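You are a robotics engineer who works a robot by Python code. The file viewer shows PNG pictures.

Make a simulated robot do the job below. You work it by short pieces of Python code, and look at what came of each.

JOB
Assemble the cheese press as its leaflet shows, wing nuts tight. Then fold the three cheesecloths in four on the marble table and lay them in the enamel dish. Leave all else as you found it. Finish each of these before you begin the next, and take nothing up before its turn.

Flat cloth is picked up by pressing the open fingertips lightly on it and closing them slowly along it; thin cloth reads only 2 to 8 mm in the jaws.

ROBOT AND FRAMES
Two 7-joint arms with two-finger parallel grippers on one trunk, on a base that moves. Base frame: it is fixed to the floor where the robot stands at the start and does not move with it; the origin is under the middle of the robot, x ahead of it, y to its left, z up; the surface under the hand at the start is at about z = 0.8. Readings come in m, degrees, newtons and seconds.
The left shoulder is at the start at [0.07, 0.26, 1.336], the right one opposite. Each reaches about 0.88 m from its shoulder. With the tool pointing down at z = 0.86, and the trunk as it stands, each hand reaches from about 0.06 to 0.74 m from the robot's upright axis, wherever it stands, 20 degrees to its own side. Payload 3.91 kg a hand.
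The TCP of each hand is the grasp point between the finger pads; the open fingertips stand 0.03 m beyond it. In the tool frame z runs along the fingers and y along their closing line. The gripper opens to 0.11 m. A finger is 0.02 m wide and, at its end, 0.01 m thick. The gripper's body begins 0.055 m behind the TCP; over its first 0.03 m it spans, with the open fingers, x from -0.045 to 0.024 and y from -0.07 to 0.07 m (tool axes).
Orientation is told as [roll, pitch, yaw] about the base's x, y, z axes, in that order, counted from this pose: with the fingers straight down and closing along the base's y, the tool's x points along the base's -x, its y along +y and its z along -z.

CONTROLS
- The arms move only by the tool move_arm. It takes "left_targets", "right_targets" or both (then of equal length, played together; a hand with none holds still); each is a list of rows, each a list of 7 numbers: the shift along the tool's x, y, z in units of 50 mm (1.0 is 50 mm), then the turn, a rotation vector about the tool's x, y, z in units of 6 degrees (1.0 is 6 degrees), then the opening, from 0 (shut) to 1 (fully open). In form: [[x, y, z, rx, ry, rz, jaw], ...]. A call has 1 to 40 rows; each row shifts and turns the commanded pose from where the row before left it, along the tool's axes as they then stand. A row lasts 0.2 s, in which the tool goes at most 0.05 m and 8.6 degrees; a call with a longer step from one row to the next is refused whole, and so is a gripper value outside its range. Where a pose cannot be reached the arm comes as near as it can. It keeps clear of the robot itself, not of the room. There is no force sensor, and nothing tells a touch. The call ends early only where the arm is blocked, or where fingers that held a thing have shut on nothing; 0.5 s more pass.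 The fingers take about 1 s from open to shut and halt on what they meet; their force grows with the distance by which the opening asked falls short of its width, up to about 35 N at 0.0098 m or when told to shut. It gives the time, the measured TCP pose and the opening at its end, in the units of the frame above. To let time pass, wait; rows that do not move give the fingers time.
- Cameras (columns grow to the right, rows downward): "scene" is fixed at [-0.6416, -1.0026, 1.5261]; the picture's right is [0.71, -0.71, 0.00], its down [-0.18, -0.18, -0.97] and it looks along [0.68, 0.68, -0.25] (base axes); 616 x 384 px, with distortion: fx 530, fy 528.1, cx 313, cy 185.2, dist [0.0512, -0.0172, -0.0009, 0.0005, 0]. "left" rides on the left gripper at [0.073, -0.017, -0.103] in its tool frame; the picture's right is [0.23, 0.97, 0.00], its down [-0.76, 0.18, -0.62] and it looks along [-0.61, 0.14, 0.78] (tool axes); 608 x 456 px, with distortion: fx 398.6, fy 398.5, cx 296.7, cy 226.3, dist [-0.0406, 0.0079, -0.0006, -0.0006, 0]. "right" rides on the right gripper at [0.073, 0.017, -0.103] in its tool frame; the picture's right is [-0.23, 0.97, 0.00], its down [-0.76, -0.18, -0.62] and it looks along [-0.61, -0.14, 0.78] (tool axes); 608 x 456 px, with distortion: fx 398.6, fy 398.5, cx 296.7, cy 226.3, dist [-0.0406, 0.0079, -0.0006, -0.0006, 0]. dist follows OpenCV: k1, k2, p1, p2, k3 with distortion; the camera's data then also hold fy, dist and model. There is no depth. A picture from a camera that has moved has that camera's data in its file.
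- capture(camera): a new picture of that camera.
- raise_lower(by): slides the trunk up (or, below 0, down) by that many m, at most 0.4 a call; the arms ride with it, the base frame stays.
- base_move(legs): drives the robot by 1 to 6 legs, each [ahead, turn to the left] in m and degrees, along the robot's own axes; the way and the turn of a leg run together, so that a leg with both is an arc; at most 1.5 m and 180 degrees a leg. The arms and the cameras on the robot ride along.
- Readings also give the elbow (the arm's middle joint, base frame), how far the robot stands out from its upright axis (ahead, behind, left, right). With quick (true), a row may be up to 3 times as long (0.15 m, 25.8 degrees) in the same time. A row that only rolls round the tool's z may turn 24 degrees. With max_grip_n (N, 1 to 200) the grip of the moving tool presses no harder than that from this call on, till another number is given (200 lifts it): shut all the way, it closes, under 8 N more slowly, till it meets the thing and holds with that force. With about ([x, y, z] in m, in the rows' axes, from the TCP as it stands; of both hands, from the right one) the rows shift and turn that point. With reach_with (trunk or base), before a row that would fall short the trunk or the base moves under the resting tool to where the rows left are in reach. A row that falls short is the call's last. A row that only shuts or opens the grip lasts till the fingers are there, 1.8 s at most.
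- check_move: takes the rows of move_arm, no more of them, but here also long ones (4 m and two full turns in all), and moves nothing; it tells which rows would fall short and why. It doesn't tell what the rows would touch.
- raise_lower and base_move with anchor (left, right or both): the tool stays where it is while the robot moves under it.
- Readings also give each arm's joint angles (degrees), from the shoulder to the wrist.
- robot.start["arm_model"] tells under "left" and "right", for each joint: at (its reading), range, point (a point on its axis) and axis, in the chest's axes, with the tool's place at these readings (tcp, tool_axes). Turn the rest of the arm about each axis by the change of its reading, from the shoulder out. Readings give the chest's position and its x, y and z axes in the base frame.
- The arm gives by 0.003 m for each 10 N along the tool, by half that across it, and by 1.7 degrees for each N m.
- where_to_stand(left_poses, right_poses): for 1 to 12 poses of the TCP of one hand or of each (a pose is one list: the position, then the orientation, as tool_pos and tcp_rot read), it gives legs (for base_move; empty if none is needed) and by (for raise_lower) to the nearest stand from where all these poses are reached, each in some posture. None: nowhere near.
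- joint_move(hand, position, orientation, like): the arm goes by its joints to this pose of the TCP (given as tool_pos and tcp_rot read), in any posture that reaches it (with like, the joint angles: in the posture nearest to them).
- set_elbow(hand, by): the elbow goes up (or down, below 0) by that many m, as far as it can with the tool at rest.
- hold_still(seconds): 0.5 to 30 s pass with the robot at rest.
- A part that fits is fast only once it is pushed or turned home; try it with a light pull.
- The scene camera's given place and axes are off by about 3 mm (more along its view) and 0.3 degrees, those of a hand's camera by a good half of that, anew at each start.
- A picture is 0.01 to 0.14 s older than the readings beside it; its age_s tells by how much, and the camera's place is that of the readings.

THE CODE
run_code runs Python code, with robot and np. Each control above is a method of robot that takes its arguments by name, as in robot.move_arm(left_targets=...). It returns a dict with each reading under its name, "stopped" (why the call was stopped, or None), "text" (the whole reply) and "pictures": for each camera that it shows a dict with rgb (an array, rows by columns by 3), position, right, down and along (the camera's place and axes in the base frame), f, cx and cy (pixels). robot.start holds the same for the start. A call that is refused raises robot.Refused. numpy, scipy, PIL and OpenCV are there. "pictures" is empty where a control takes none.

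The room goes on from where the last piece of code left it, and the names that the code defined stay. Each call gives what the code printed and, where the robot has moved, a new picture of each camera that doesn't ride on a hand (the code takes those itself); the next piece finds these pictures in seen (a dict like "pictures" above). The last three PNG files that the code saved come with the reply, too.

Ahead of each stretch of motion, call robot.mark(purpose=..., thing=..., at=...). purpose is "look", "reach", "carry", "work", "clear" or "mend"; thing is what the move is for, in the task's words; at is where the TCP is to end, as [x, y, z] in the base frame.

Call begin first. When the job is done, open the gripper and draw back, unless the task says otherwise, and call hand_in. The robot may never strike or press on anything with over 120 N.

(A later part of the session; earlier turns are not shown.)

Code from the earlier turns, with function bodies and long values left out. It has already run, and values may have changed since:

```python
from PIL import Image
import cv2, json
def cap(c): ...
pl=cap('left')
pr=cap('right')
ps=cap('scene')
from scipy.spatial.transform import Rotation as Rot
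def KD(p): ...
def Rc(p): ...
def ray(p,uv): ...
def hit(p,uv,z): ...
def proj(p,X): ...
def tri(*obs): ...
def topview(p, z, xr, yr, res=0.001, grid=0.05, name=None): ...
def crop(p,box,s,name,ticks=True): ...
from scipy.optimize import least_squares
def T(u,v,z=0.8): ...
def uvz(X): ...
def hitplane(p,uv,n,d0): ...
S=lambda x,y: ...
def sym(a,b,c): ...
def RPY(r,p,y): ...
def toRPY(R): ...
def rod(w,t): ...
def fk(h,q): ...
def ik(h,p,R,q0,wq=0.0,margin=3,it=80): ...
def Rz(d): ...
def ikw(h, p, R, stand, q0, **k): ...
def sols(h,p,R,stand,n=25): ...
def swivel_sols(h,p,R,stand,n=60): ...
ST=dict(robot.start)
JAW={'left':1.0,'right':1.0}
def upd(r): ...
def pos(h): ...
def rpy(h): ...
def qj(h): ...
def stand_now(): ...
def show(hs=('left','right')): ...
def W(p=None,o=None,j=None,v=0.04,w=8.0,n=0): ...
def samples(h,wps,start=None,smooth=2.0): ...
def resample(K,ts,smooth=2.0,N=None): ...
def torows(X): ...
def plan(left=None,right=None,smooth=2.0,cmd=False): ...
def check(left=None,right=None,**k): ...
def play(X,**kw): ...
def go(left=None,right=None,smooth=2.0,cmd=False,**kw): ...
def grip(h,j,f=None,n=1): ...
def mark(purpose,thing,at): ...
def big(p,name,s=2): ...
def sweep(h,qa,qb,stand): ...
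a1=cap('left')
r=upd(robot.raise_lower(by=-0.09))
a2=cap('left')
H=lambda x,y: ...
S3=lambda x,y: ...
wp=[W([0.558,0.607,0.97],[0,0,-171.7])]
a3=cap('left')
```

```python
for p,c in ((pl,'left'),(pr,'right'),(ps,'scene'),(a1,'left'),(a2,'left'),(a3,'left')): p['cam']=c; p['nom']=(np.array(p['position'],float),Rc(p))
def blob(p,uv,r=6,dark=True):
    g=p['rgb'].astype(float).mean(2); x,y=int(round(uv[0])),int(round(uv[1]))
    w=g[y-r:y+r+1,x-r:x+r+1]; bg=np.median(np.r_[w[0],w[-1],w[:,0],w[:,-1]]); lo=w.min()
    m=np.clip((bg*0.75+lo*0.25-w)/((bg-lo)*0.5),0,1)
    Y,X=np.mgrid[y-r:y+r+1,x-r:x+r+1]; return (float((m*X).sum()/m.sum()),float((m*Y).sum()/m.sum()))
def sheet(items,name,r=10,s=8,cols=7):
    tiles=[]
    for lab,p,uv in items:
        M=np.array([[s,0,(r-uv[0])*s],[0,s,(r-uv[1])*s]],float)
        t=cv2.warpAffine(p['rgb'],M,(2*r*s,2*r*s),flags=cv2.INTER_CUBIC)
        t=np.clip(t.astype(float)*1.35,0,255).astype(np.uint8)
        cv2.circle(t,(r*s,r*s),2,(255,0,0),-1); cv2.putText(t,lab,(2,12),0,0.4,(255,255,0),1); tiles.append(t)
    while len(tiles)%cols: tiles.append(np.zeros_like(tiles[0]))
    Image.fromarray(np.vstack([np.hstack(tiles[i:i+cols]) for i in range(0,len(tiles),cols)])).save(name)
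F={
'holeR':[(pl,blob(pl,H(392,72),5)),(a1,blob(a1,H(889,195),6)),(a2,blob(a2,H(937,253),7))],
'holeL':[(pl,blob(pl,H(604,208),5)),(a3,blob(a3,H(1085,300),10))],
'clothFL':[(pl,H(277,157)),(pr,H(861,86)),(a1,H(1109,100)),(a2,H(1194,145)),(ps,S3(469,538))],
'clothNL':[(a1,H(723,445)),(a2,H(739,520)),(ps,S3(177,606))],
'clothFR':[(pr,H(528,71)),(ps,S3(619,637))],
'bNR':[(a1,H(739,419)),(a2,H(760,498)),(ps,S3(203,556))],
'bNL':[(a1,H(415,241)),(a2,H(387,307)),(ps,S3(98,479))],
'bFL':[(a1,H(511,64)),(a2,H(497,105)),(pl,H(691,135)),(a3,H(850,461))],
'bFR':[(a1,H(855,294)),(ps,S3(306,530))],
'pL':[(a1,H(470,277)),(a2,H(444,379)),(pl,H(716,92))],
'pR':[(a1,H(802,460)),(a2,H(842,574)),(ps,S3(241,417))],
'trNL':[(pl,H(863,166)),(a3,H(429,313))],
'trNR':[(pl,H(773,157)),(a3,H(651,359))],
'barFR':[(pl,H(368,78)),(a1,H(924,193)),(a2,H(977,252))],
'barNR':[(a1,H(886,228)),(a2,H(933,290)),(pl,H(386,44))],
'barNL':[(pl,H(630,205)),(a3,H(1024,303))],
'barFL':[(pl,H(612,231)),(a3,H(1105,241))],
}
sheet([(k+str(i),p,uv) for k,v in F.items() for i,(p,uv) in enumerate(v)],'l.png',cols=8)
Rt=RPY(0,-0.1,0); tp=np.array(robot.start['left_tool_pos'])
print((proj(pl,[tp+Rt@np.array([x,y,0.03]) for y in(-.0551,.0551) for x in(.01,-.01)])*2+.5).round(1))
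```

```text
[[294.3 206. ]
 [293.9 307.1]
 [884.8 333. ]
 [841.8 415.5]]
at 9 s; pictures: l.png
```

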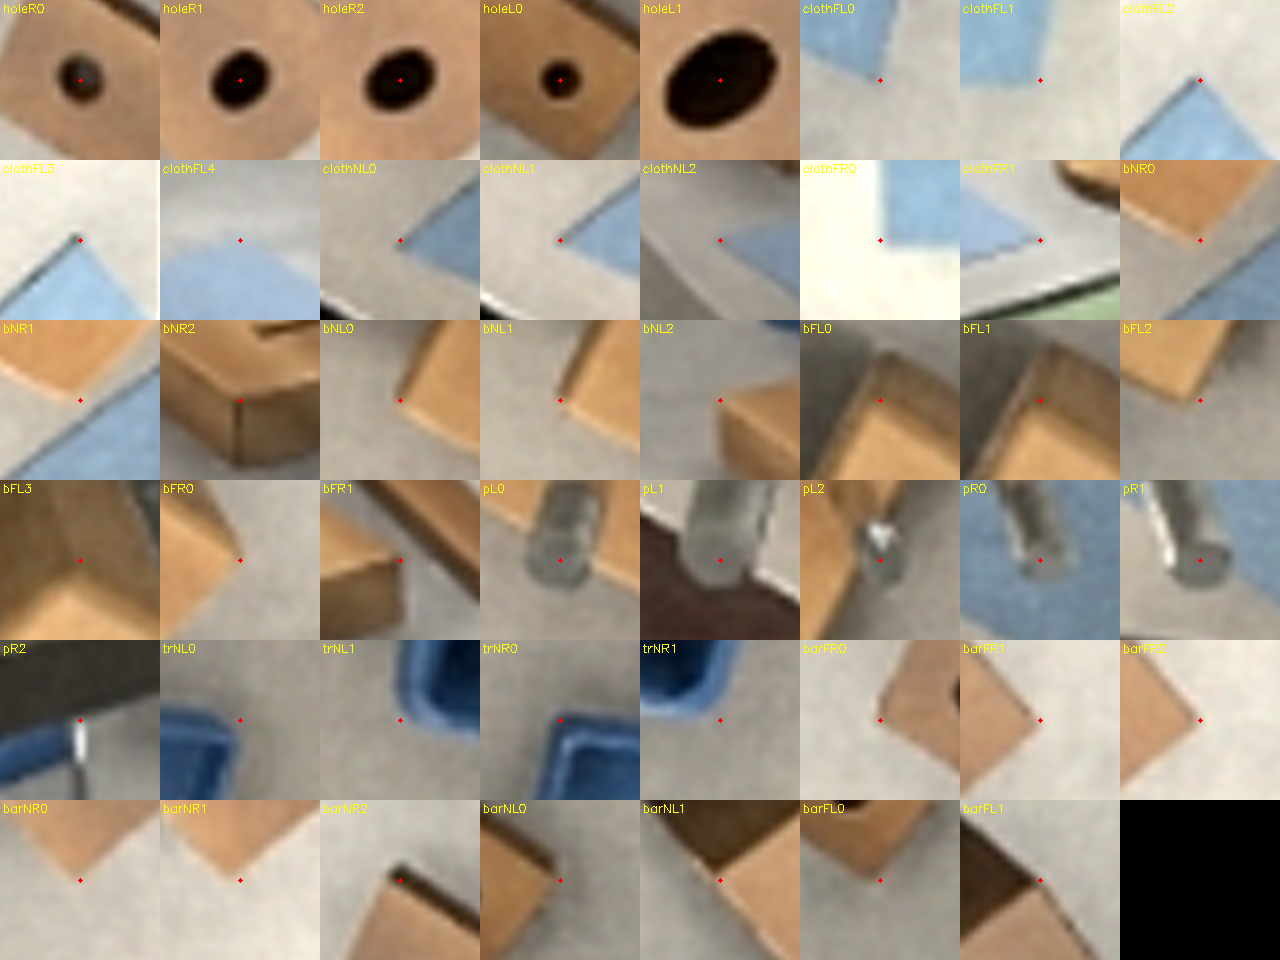

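```python
off=dict(clothFL=[(-.3,.3),(-.4,.8),(-.1,-.5),(-.2,-.6),(0,0)],clothNL=[(-.3,.5),(-.3,.3),(0,0)],clothFR=[(.5,.8),(0,0)],bNR=[(-.2,0),(-.6,0),(-.3,0)],bNL=[(0,.3),(0,.2),(0,0)],
 bFL=[(0,1),(-.3,1),(-1.5,.5),(-.5,2.2)],pL=[(-.1,.7),(-.3,0),(0,.8)],pR=[(.6,.3),(0,.5)],trNL=[(-1,1.5),(-.2,.5)],trNR=[(-.5,1.5),(0,-.3)],barFR=[(-.3,.3),(0,0),(0,0)],barNR=[(0,0),(-.8,0),(-1.5,-.3)],barNL=[(-.6,0),(-.6,-.8)],barFL=[(-.8,0),(-.5,.3)])
for k,o in off.items(): F[k]=[(p,(uv[0]+d[0],uv[1]+d[1])) for (p,uv),d in zip(F[k],o)]
CAL={c:np.zeros(6) for c in('left','right','scene')}
def applycal(p,c=None,d=None):
    c=CAL[p['cam']] if c is None else c
    o,R=p['nom']; R2=Rot.from_rotvec(c[3:]).as_matrix()@R
    q=dict(p); q['position']=o+R.T@c[:3]+(0 if d is None else d); q['right'],q['down'],q['along']=R2; return q
def cap(c):
    p=upd(robot.capture(camera=c))['pictures'][c]; p['cam']=c; p['nom']=(np.array(p['position'],float),Rc(p))
    if c!='scene': p['tool']=(pos(c),RPY(*rpy(c)))
    p.update(applycal(p)); PICS.append(p); return p
PICS=[pl,pr,ps,a1,a2,a3]
pl['tool']=(np.array(robot.start['left_tool_pos']),RPY(*robot.start['left_tcp_rot'])); pr['tool']=(np.array(robot.start['right_tool_pos']),RPY(*robot.start['right_tcp_rot']))
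FING={'left':(pl,[H(290,198),H(290,298),H(892,331),H(850,410)]),'right':(pr,[H(304,342),H(342,425),H(896,213),H(896,312)])}
SAME=[['bNR','bNL','bFL','bFR'],['holeR','holeL','barFR','barNR','barNL','barFL'],['trNL','trNR']]
ZFIX={'clothFL':0.8015,'clothNL':0.8015,'clothFR':0.8015}
def BA():
    names=list(F); pics=[]
    for v in F.values():
        for p,_ in v:
            if not any(p is q for q in pics): pics.append(p)
    idx=lambda p:next(i for i,q in enumerate(pics) if q is p)
    cams=['left','right','scene']; n0=18+2+3*len(pics)
    x0=np.r_[np.concatenate([CAL[c] for c in cams]),0.056,0.03,np.zeros(3*len(pics)),np.concatenate([tri(*F[k])[0] for k in names])]
    def res(x):
        C={c:x[6*i:6*i+6] for i,c in enumerate(cams)}; out=[]
        for c in cams:
            s=(0.003,0.3) if c=='scene' else (0.0015,0.17); out+=list(C[c][:3]/s[0])+list(np.degrees(C[c][3:])/s[1])
        D=x[20:n0].reshape(-1,3); out+=list(D.ravel()/0.0006); Q=[applycal(p,C[p['cam']],D[i]) for i,p in enumerate(pics)]
        X=dict(zip(names,x[n0:].reshape(-1,3)))
        for k in names:
            for p,uv in F[k]: out+=list((proj(Q[idx(p)],X[k])[0]-uv)/0.5)
            if k in ZFIX: out.append((X[k][2]-ZFIX[k])/0.001)
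        for g in SAME:
            for k in g[1:]: out.append((X[k][2]-X[g[0]][2])/0.0003)
        out+=[(x[18]-0.0555)/0.001,(x[19]-0.03)/0.001]
        for c,(p,uvs) in FING.items():
            t,Rt=p['tool']; out+=list(((proj(applycal(p,C[c]),[t+Rt@np.array([xx,yy,x[19]]) for yy in(-x[18],x[18]) for xx in(.01,-.01)])-np.array(uvs))/1.5).ravel())
        return np.array(out)
    s=least_squares(res,x0,x_scale=0.001,loss='soft_l1'); x=s.x
    for i,c in enumerate(cams): CAL[c]=x[6*i:6*i+6]; print(c,(CAL[c][:3]*1000).round(2),np.degrees(CAL[c][3:]).round(2))
    print('rms',np.sqrt(np.mean(s.fun**2)).round(2),'max',np.abs(s.fun).max().round(1),x[18:20].round(4))
    for p in PICS: p.update(applycal(p))
    return dict(zip(names,x[n0:].reshape(-1,3)))
XF=BA()
for k,v in XF.items(): print(k,v.round(4))
print('holes',np.linalg.norm(XF['holeL']-XF['holeR']),'posts',np.linalg.norm((XF['pL']-XF['pR'])[:2]))
print('base centre',np.mean([XF[k] for k in SAME[0]],0))
zt=XF['trNL'][2]
_=topview(a3,zt,(0.44,0.68),(0.50,0.72),res=0.00025,grid=0.02,name='r.png')
_=topview(pl,zt,(0.44,0.68),(0.50,0.72),res=0.00025,grid=0.02,name='s.png')
```

```text
left [-0.71  0.53  1.21] [ 0.18 -0.16  0.06]
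right [-0.46 -0.62  0.01] [ 0.04  0.08 -0.04]
scene [-0.05 -0.17 -0.17] [ 0.01 -0.1  -0.07]
rms 0.44 max 1.8 [0.0557 0.0298]
holeR [0.4916 0.2179 0.8166]
holeL [0.5668 0.42   0.8166]
clothFL [0.5937 0.1168 0.8018]
clothNL [0.2559 0.2168 0.8015]
clothFR [ 0.5208 -0.146   0.8014]
bNR [0.3058 0.2335 0.8351]
bNL [0.3564 0.4963 0.8351]
bFL [0.481  0.471  0.8351]
bFR [0.4286 0.2092 0.8351]
pL [0.4132 0.4589 0.9674]
pR [0.3722 0.2477 0.9667]
trNL [0.4758 0.6379 0.8175]
trNR [0.4876 0.5562 0.8174]
barFR [0.5013 0.1974 0.8166]
barNR [0.4716 0.2072 0.8166]
barNL [0.5582 0.4413 0.8166]
barFL [0.5873 0.4304 0.8166]
holes 0.2156036092953404 posts 0.21508667726530223
base centre [0.39293054 0.3524833  0.83511872]
at 9 s; pictures: r.png, s.png
```

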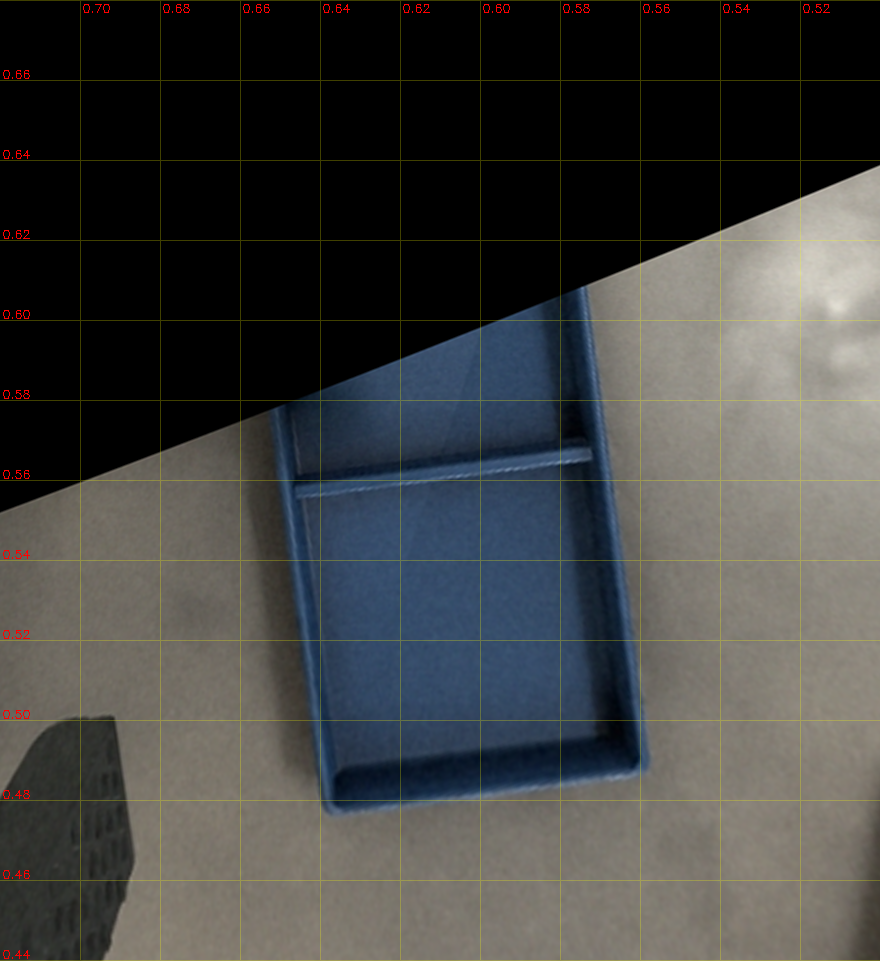

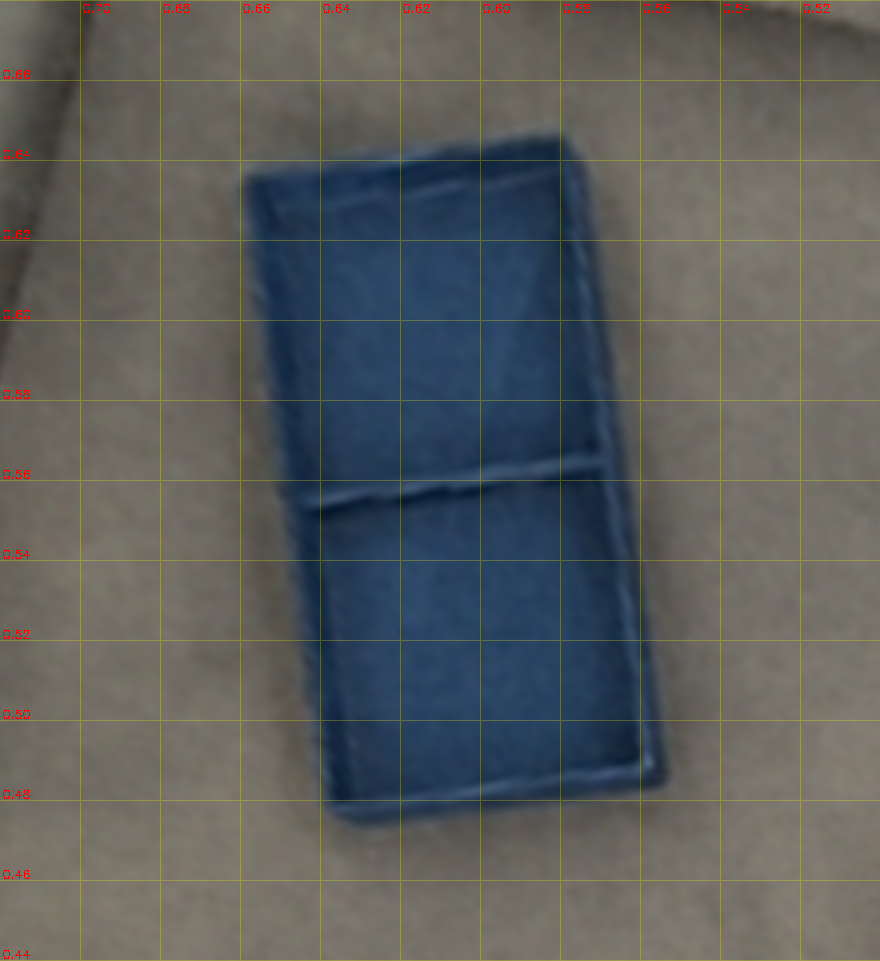

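```python
s1=cap('scene')
def overlay_tool(p,t,Rt,box,s,name,side=1):
    x0,y0,x1,y1=box
    im=np.array(Image.fromarray(p['rgb'][y0:y1,x0:x1]).resize(((x1-x0)*s,(y1-y0)*s),Image.BICUBIC)); im=np.clip(im*1.8,0,255).astype(np.uint8)
    for x in (-0.05,0,0.05,0.073,0.10):
        for z in (0.03,0,-0.055,-0.085,-0.103,-0.15):
            uv=proj(p,t+Rt@np.array([x,0.017*side,z]))[0]; c=((uv-[x0,y0]+.5)*s).astype(int); cv2.circle(im,tuple(map(int,c)),3,(255,0,0) if (x,z)==(0.073,-0.103) else (255,255,0),-1)
    Image.fromarray(im).save(name)
overlay_tool(ps,*pr['tool'],(305,0,415,120),8,'l.png')
overlay_tool(s1,pos('right'),RPY(*rpy('right')),(305,30,415,155),8,'r.png')
```

```text
at 9 s; pictures: l.png, r.png
```

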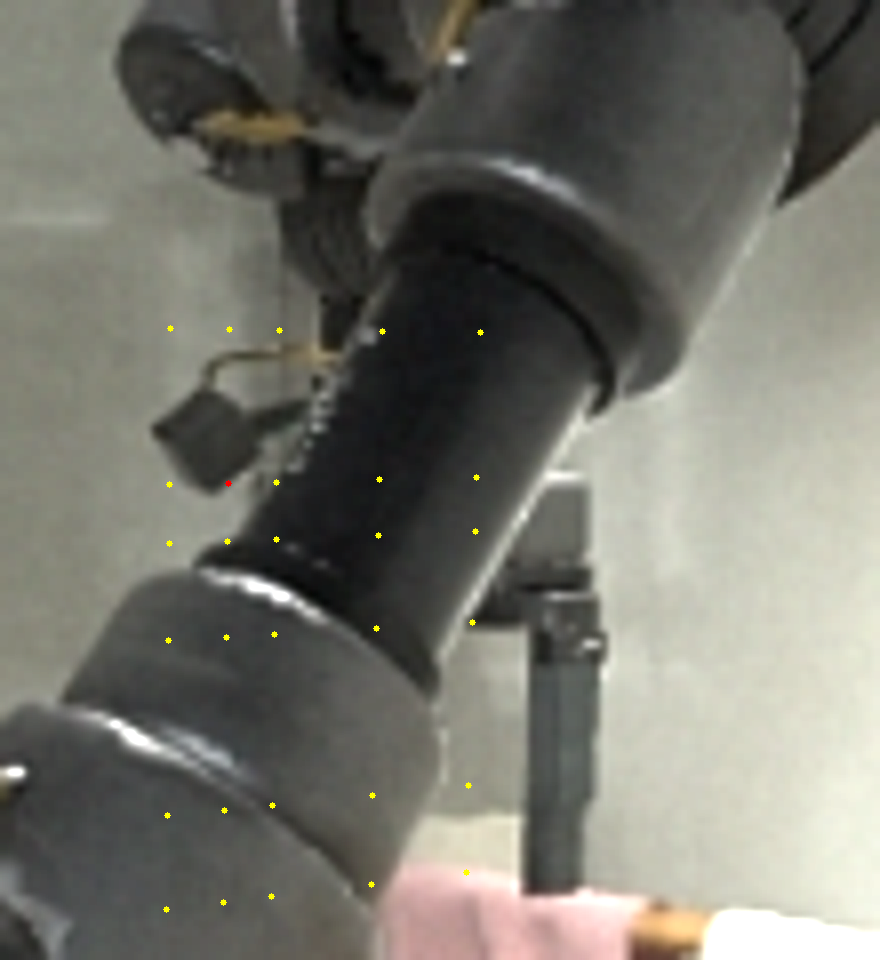

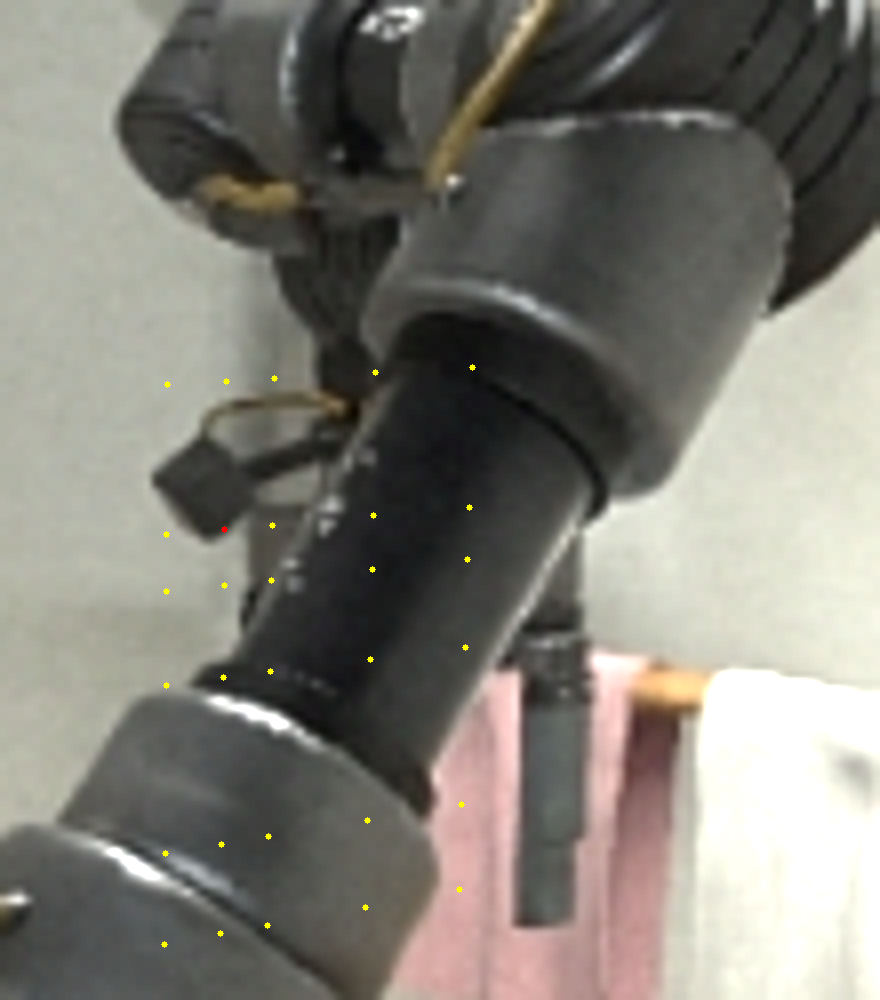

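```python
go(left=[W([0.5612,0.609,0.88],[0,0,-172.2]),W([0.5612,0.609,0.8375],v=0.025)])
show(['left'])
print('width',grip('left',0.0,f=15))
show(['left']); a4=cap('left'); big(a4,'l.png')
```

```text
t 10.7 stopped None base [0.003, 0.0029, -0.0] chest z 1.2474
  left [0.5618 0.6085 0.8376] [   0.     0.  -172.3] w 0.1102 q [  83.5   43.5 -128.5   38.9  -56.1   28.5  -76.4] elbow uvz [0.05 0.62 1.2 ]
width 0.0
t 16.2 stopped None base [0.003, 0.0029, -0.0] chest z 1.2474
  left [0.5622 0.6087 0.8373] [ 1.000e-01 -2.000e-01 -1.723e+02] w 0.0 q [  83.2   43.1 -128.7   38.   -56.1   29.2  -76.6] elbow uvz [0.05 0.62 1.19]
at 16 s; pictures: scene, l.png
```

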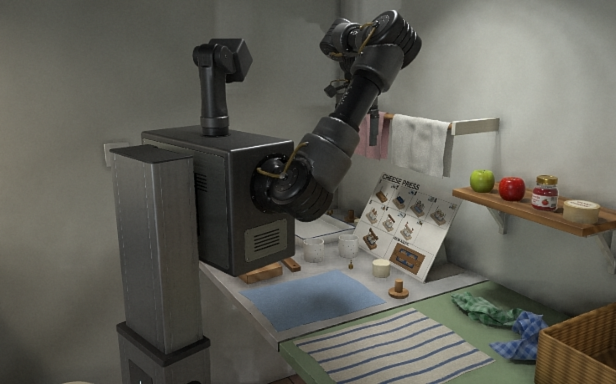

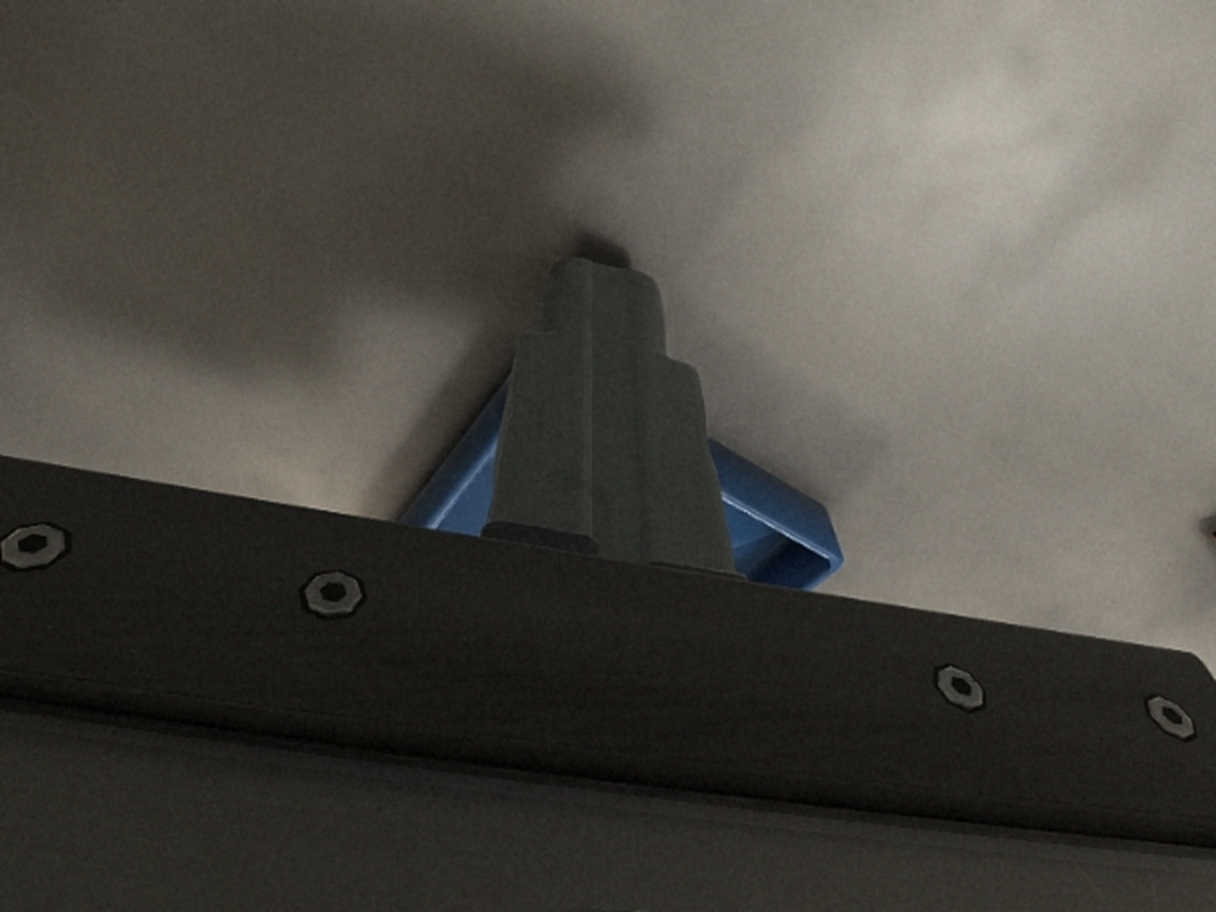

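```python
print(ST['text'])
mark('mend','drip tray that slid out of the fingers',[0.53,0.60,0.97])
go(left=[W([0.562,0.609,0.875],j=0.0),W([0.53,0.60,0.97],j=1.0,n=4)])
show(['left']); a5=cap('left'); big(a5,'l.png')
_=topview(a5,0.8175,(0.34,0.60),(0.48,0.76),res=0.00025,grid=0.02,name='r.png')
```

```text
taken
t 18.0 stopped None base [0.003, 0.0029, -0.0] chest z 1.2474
  left [0.5292 0.5993 0.97  ] [ 2.000e-01  1.000e-01 -1.724e+02] w 0.1095 q [ 104.9   56.2 -124.9   64.6  -72.9   17.   -74. ] elbow uvz [-0.02  0.66  1.29]
at 18 s; pictures: scene, l.png, r.png
```

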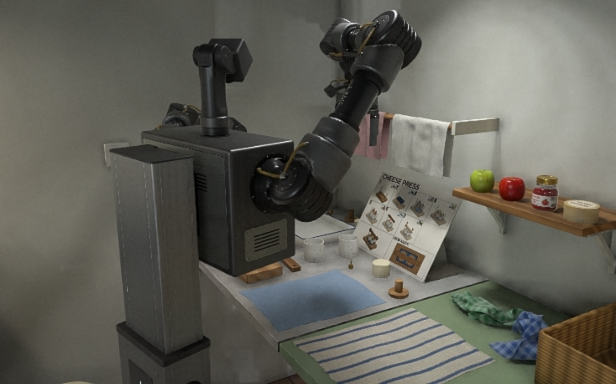

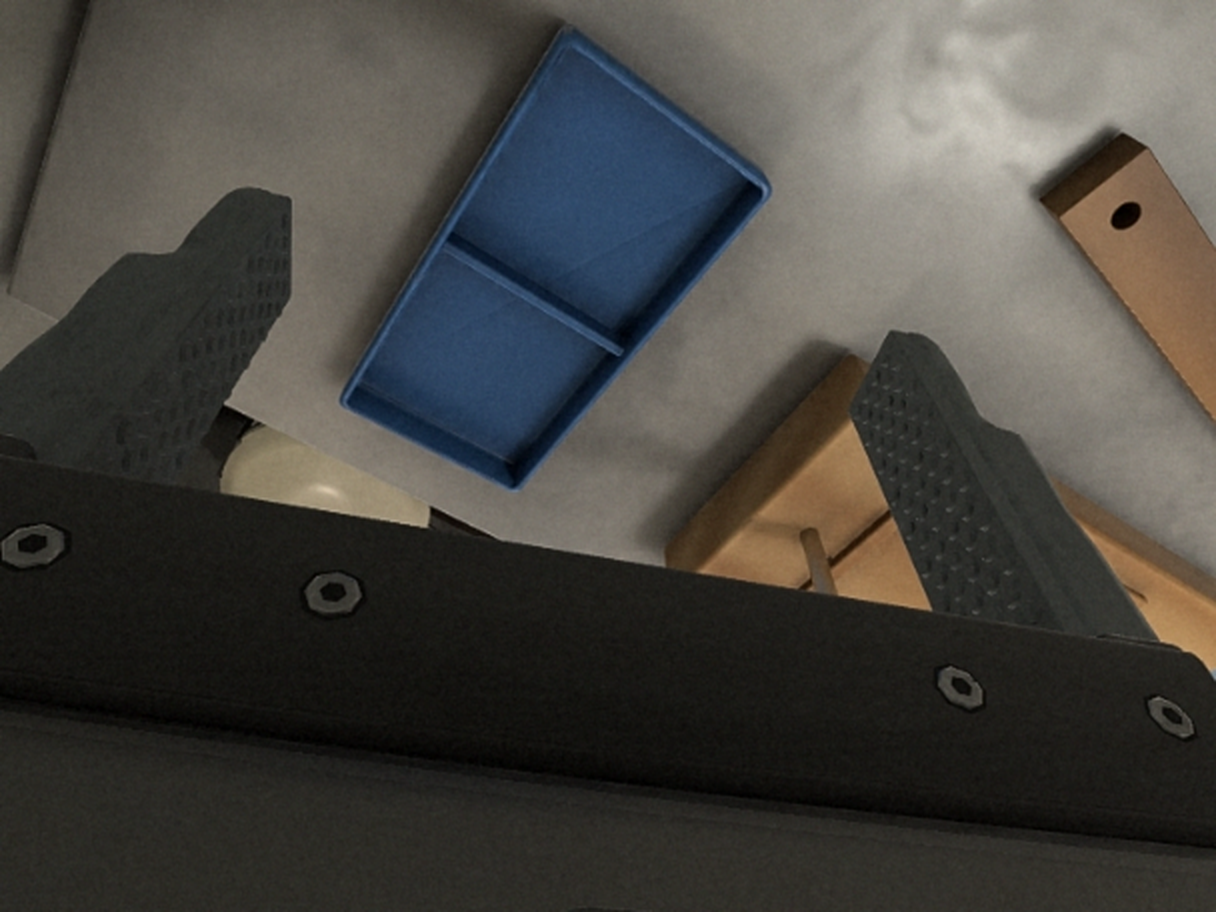

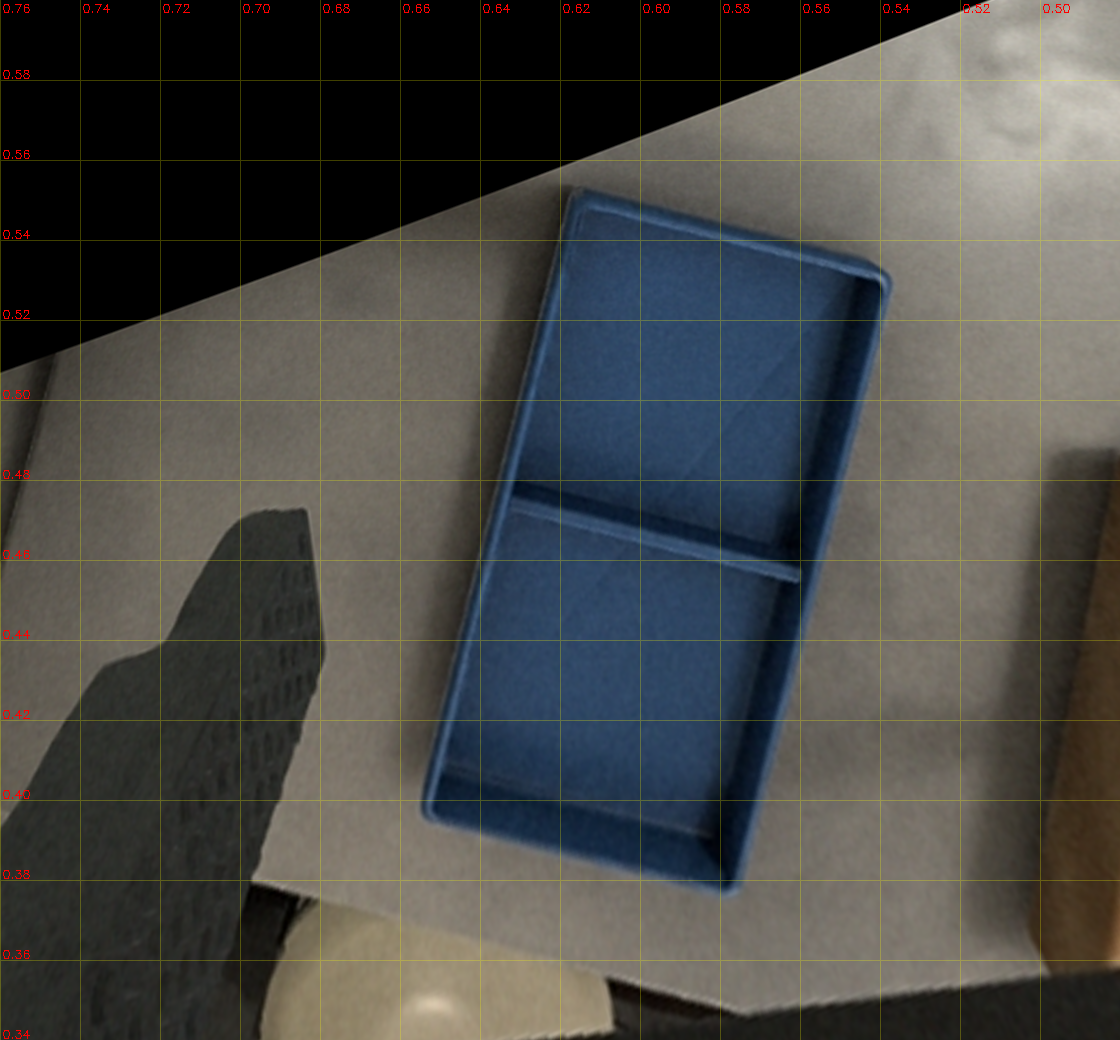

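```python
def upd(r):
    for k,v in r.items():
        if k=='pictures' or (k in('text','stopped') and r.get('text')=='taken'): continue
        ST[k]=v
    return r
c4=[(0.6-y*0.00025,0.76-x*0.00025) for x,y in ((571,191),(893,273),(738,897),(419,816))]
c4=np.array(c4); TR=c4.mean(0); d=(c4[0]+c4[1]-c4[2]-c4[3])/2; ty=np.degrees(np.arctan2(d[1],d[0])); print(TR,ty,np.linalg.norm(d),np.linalg.norm(c4[0]-c4[1]))
mark('reach','drip tray',[*TR,0.833])
go(left=[W([*TR,0.88],[0,0,ty-180],j=0.92),W([*TR,0.833],v=0.025)],max_grip_n=200)
b0=cap('left'); show(['left'])
r=upd(robot.move_arm(left_targets=[[0,0,0,0,0,0,j] for j in (0.84,0.78,0.745,0.71)])); JAW['left']=0.71; print(r['t'],r['left_width'],r['stopped'])
b1=cap('left'); print(ST['t'],ST['left_width'])
Image.fromarray(np.vstack([b0['rgb'][:320],b1['rgb'][:320]])).resize((912,960),Image.LANCZOS).save('l.png')
```

```text
[0.4639375 0.5961875] -13.809352070540946 0.16077206302713173 0.08306924822098721
t 19.9 stopped None base [0.003, 0.0029, -0.0] chest z 1.2458
  left [0.4635 0.5969 0.8331] [-1.000e-01 -3.000e-01  1.665e+02] w 0.1017 q [  89.2   63.  -124.5   75.   -55.9    8.2  -88.9] elbow uvz [-0.06  0.68  1.23]
21.2 0.0826 None
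21.2 0.0826
at 21 s; pictures: scene, l.png
```

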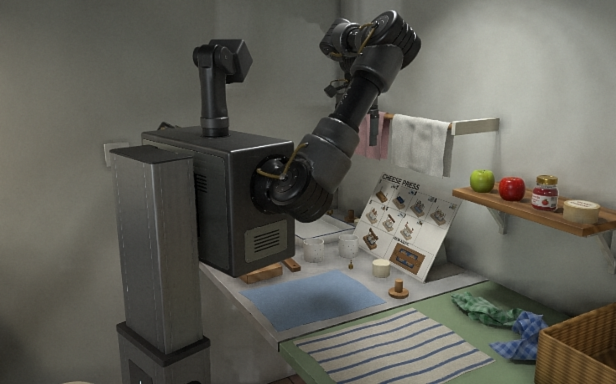

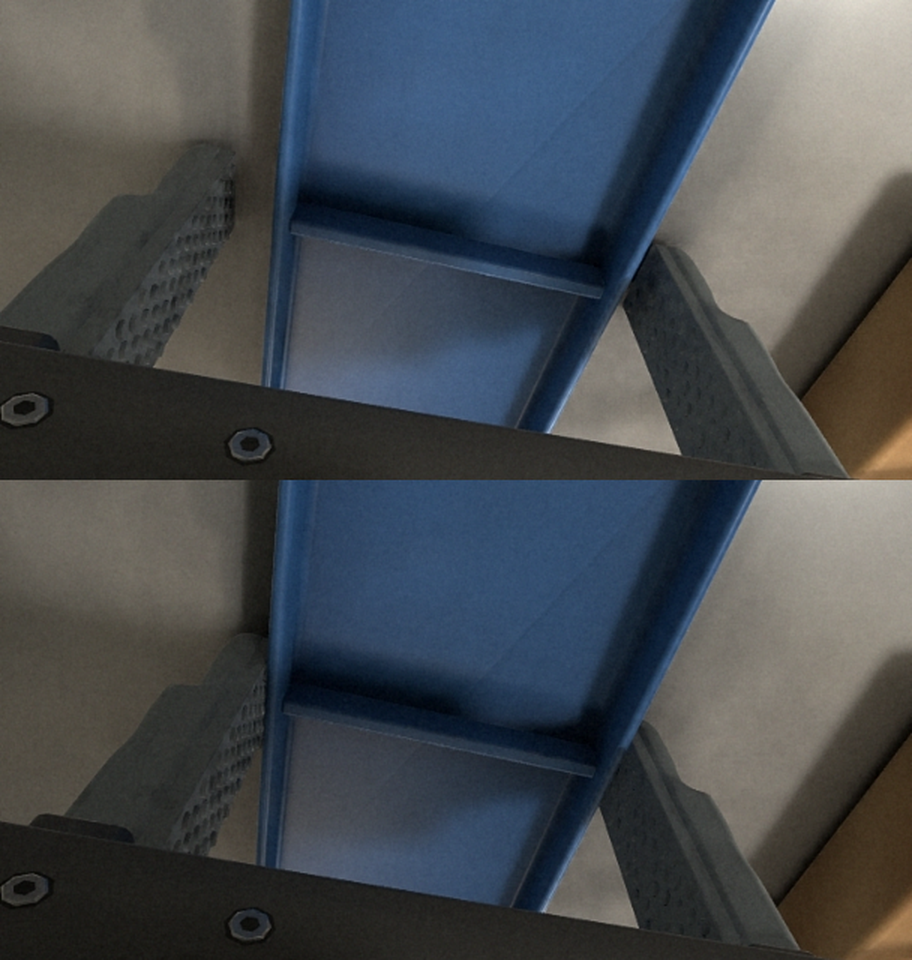

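```python
b2=cap('left'); print(ST['t'],ST['left_width'],np.abs(b2['rgb'].astype(float)-b1['rgb']).mean())
PC=np.array([0.3928,0.3530]); PY=79.0
mark('carry','drip tray',[*PC,0.872])
wp=[W([*TR,0.89],[0,0,ty-180],v=0.03),W([0.50,0.58,0.97],[0,0,-180]),W([0.545,0.44,0.97],[0,0,-125]),W([0.50,0.335,0.95],[0,0,PY-180]),W([*PC,0.91]),W([*PC,0.895],v=0.02)]
if ST['left_width']>0.08 and check(left=wp): go(left=wp)
show(['left']); b3=cap('left'); big(b3,'l.png')
```

```text
21.2 0.0826 2.2168720183133273
20 rows: every row is in reach
t 25.6 stopped None base [0.003, 0.0029, -0.0] chest z 1.2458
  left [0.3919 0.353  0.8939] [   0.     0.  -101.3] w 0.0826 q [  93.9   54.8 -117.   125.2  -69.   -11.6   56.4] elbow uvz [-0.01  0.66  1.25]
at 26 s; pictures: scene, l.png
```

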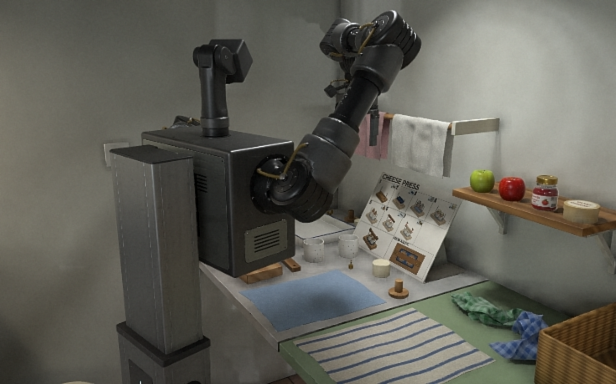

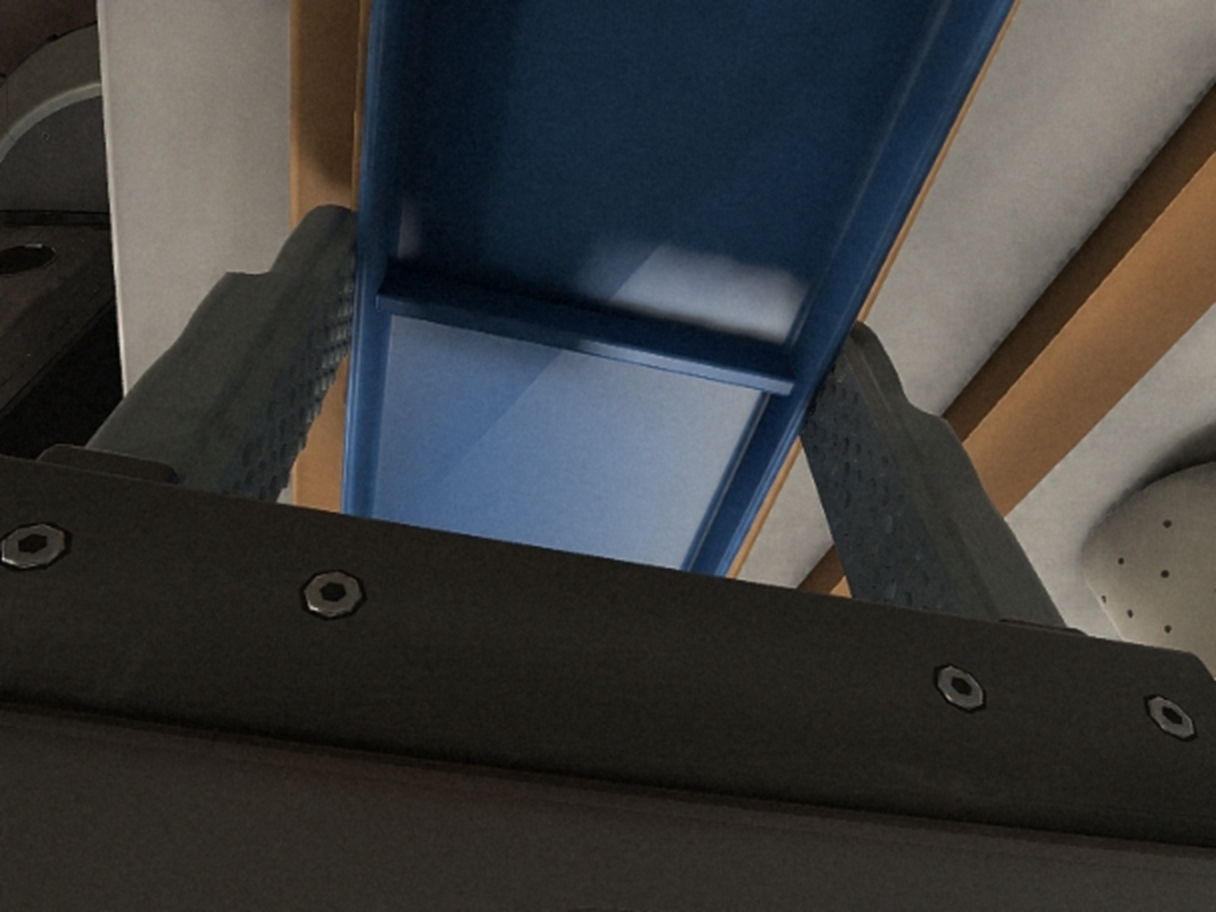

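```python
def draw(p,lines,name,s=2,box=None,gain=1.3):
    x0,y0,x1,y1=box or (0,0,p['rgb'].shape[1],p['rgb'].shape[0])
    im=np.array(Image.fromarray(p['rgb'][y0:y1,x0:x1]).resize(((x1-x0)*s,(y1-y0)*s),Image.BICUBIC)); im=np.clip(im*gain,0,255).astype(np.uint8)
    for L,col in lines:
        L=np.array(L,float)
        pts=np.vstack([np.linspace(a,b,max(2,int(np.linalg.norm(b-a)/0.002)),endpoint=False) for a,b in zip(L[:-1],L[1:])]) if len(L)>1 else L
        for uv in proj(p,pts):
            c=(uv-[x0,y0]+.5)*s
            if abs(c).max()<5000: cv2.circle(im,(int(c[0]),int(c[1])),1 if len(L)>1 else 3,col,-1)
    if name: Image.fromarray(im).save(name)
    return im
def rect(c,yaw,a,b,z):
    e=np.array([np.cos(np.radians(yaw)),np.sin(np.radians(yaw))]); f=np.array([-e[1],e[0]])
    return [[*(np.array(c[:2])+i*a/2*e+j*b/2*f),z] for i,j in((1,1),(1,-1),(-1,-1),(-1,1),(1,1))]
def circ(c,r,z=None,n=24): return [[c[0]+r*np.cos(t),c[1]+r*np.sin(t),c[2] if z is None else z] for t in np.linspace(0,2*np.pi,n+1)]
t=pos('left'); zt=t[2]-0.033+0.0175
_=draw(b3,[(rect(PC,PY,0.2675,0.126,0.835),(255,0,0)),(rect(t,rpy('left')[2],0.1607,0.083,zt),(0,255,0)),(rect(t,rpy('left')[2],0.001,0.083,zt),(0,255,0))],'l.png',s=3,box=(120,0,540,300))
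_=draw(a2,[(rect(PC,PY,0.2675,0.126,0.835),(255,0,0)),(rect(PC,PY,0.1607,0.083,0.835),(0,255,0))],'r.png',s=5,box=(185,40,440,260))
```

```text
at 26 s; pictures: l.png, r.png
```

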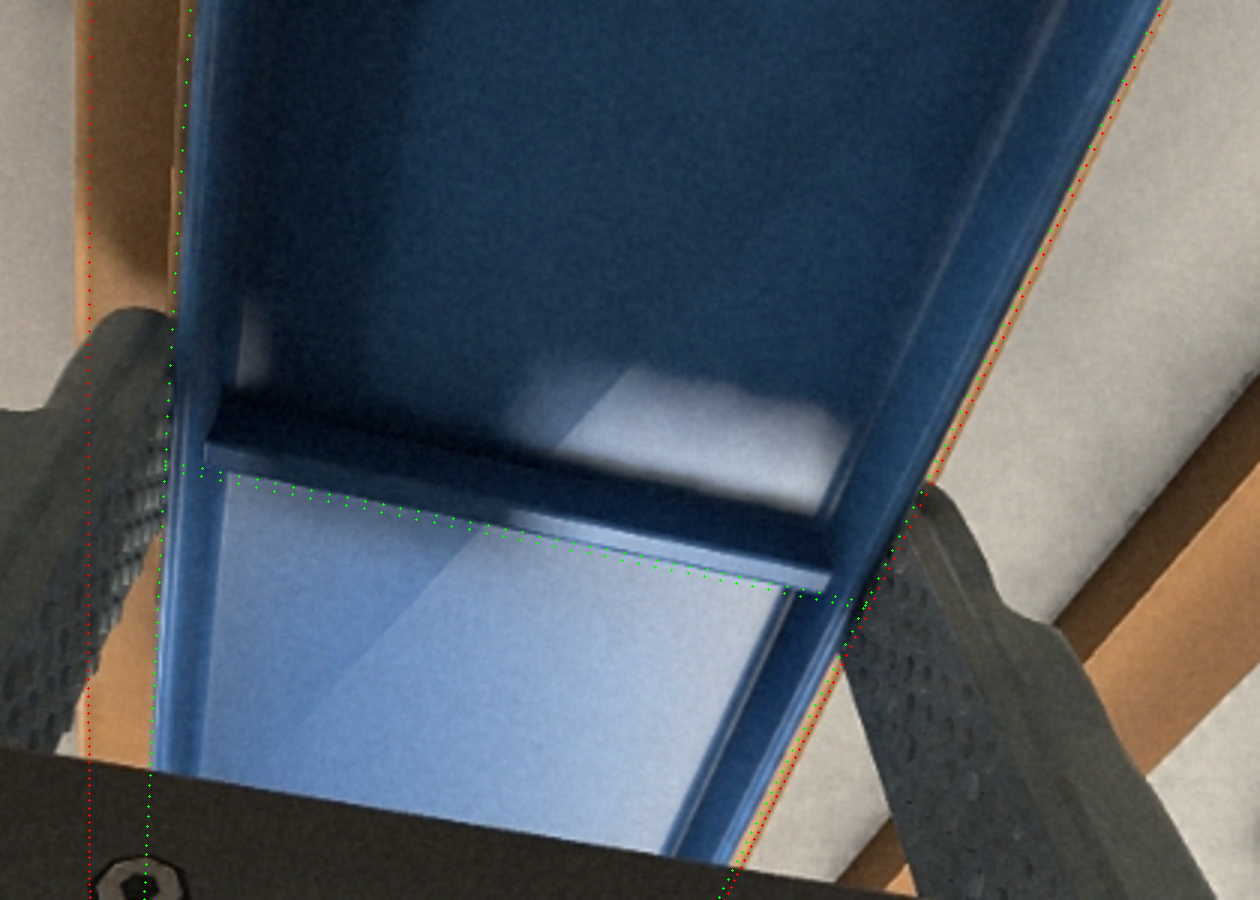

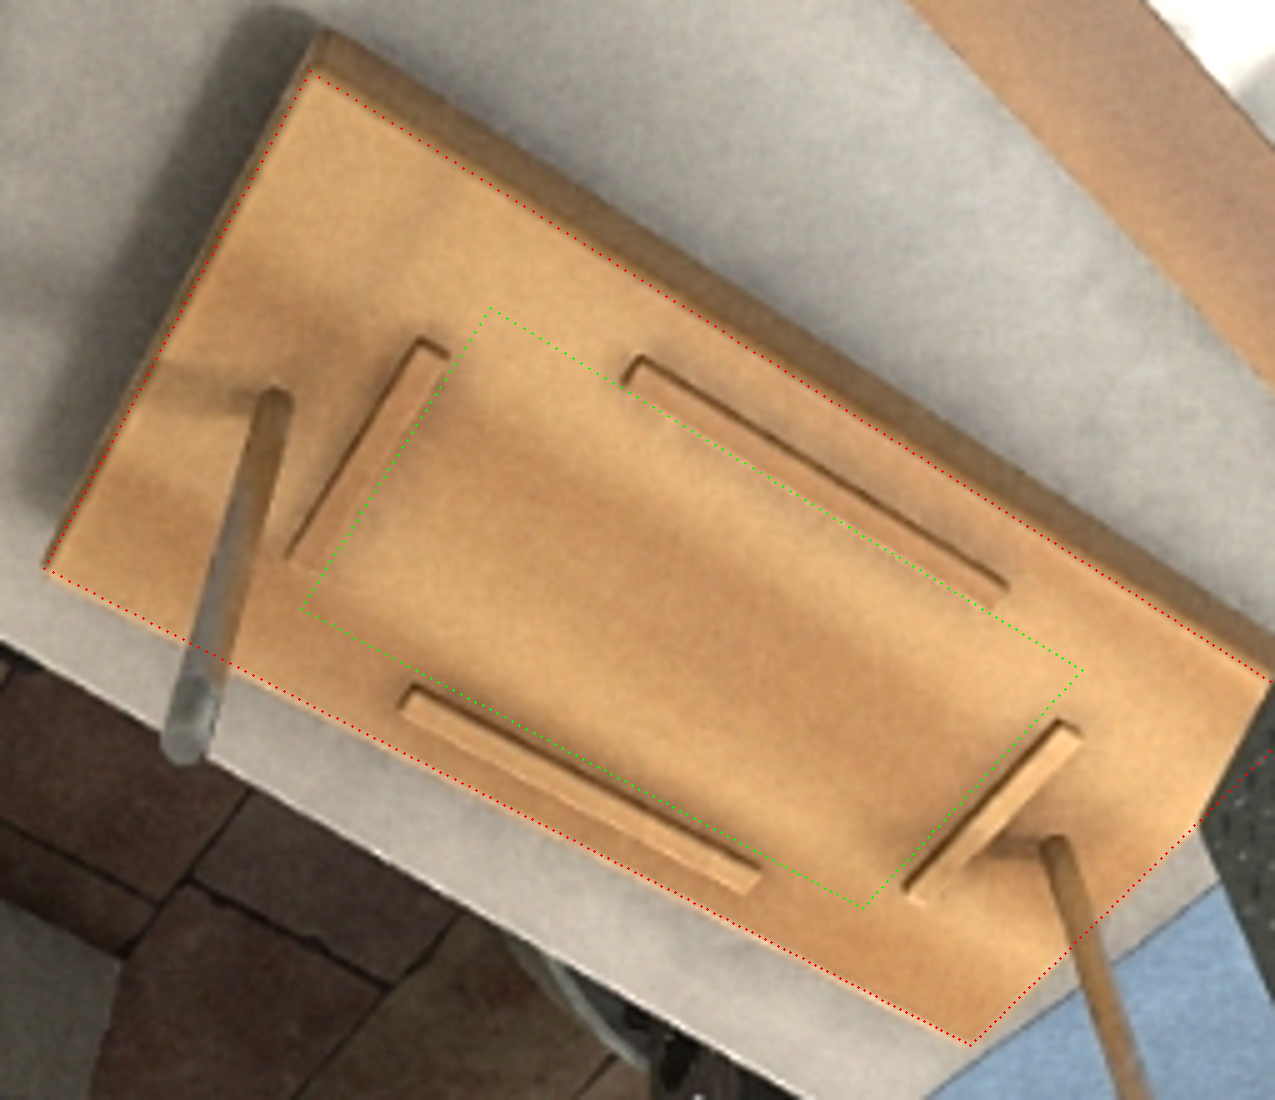

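```python
go(left=[W([0.3923,0.3530,0.8695],[0,0,-101.0],v=0.012)])
show(['left'])
mark('clear','drip tray',[0.3923,0.353,1.05])
grip('left',0.88)
go(left=[W([0.3923,0.3530,0.91],v=0.03),W([0.3923,0.353,1.04],j=1.0)])
show(['left']); b4=cap('left'); big(b4,'l.png')
_=draw(b4,[(rect(PC,PY,0.2675,0.126,0.835),(255,0,0)),(rect(PC,PY,0.1607,0.083,0.8525),(0,255,0))],'r.png',s=3,box=(120,0,540,300))
```

```text
t 27.0 stopped None base [0.003, 0.0029, -0.0] chest z 1.2459
  left [0.3921 0.3535 0.8714] [ 1.000e-01  1.000e-01 -1.009e+02] w 0.0826 q [  90.4   54.3 -117.3  122.7  -66.7  -14.2   54.6] elbow uvz [-0.01  0.66  1.23]
t 29.7 stopped None base [0.003, 0.0029, -0.0] chest z 1.2456
  left [0.3924 0.3533 1.0382] [ 1.000e-01  2.000e-01 -1.009e+02] w 0.1095 q [ 122.6   54.7 -121.8  133.6  -74.5    9.9   64.2] elbow uvz [-0.04  0.65  1.36]
at 30 s; pictures: scene, l.png, r.png
```

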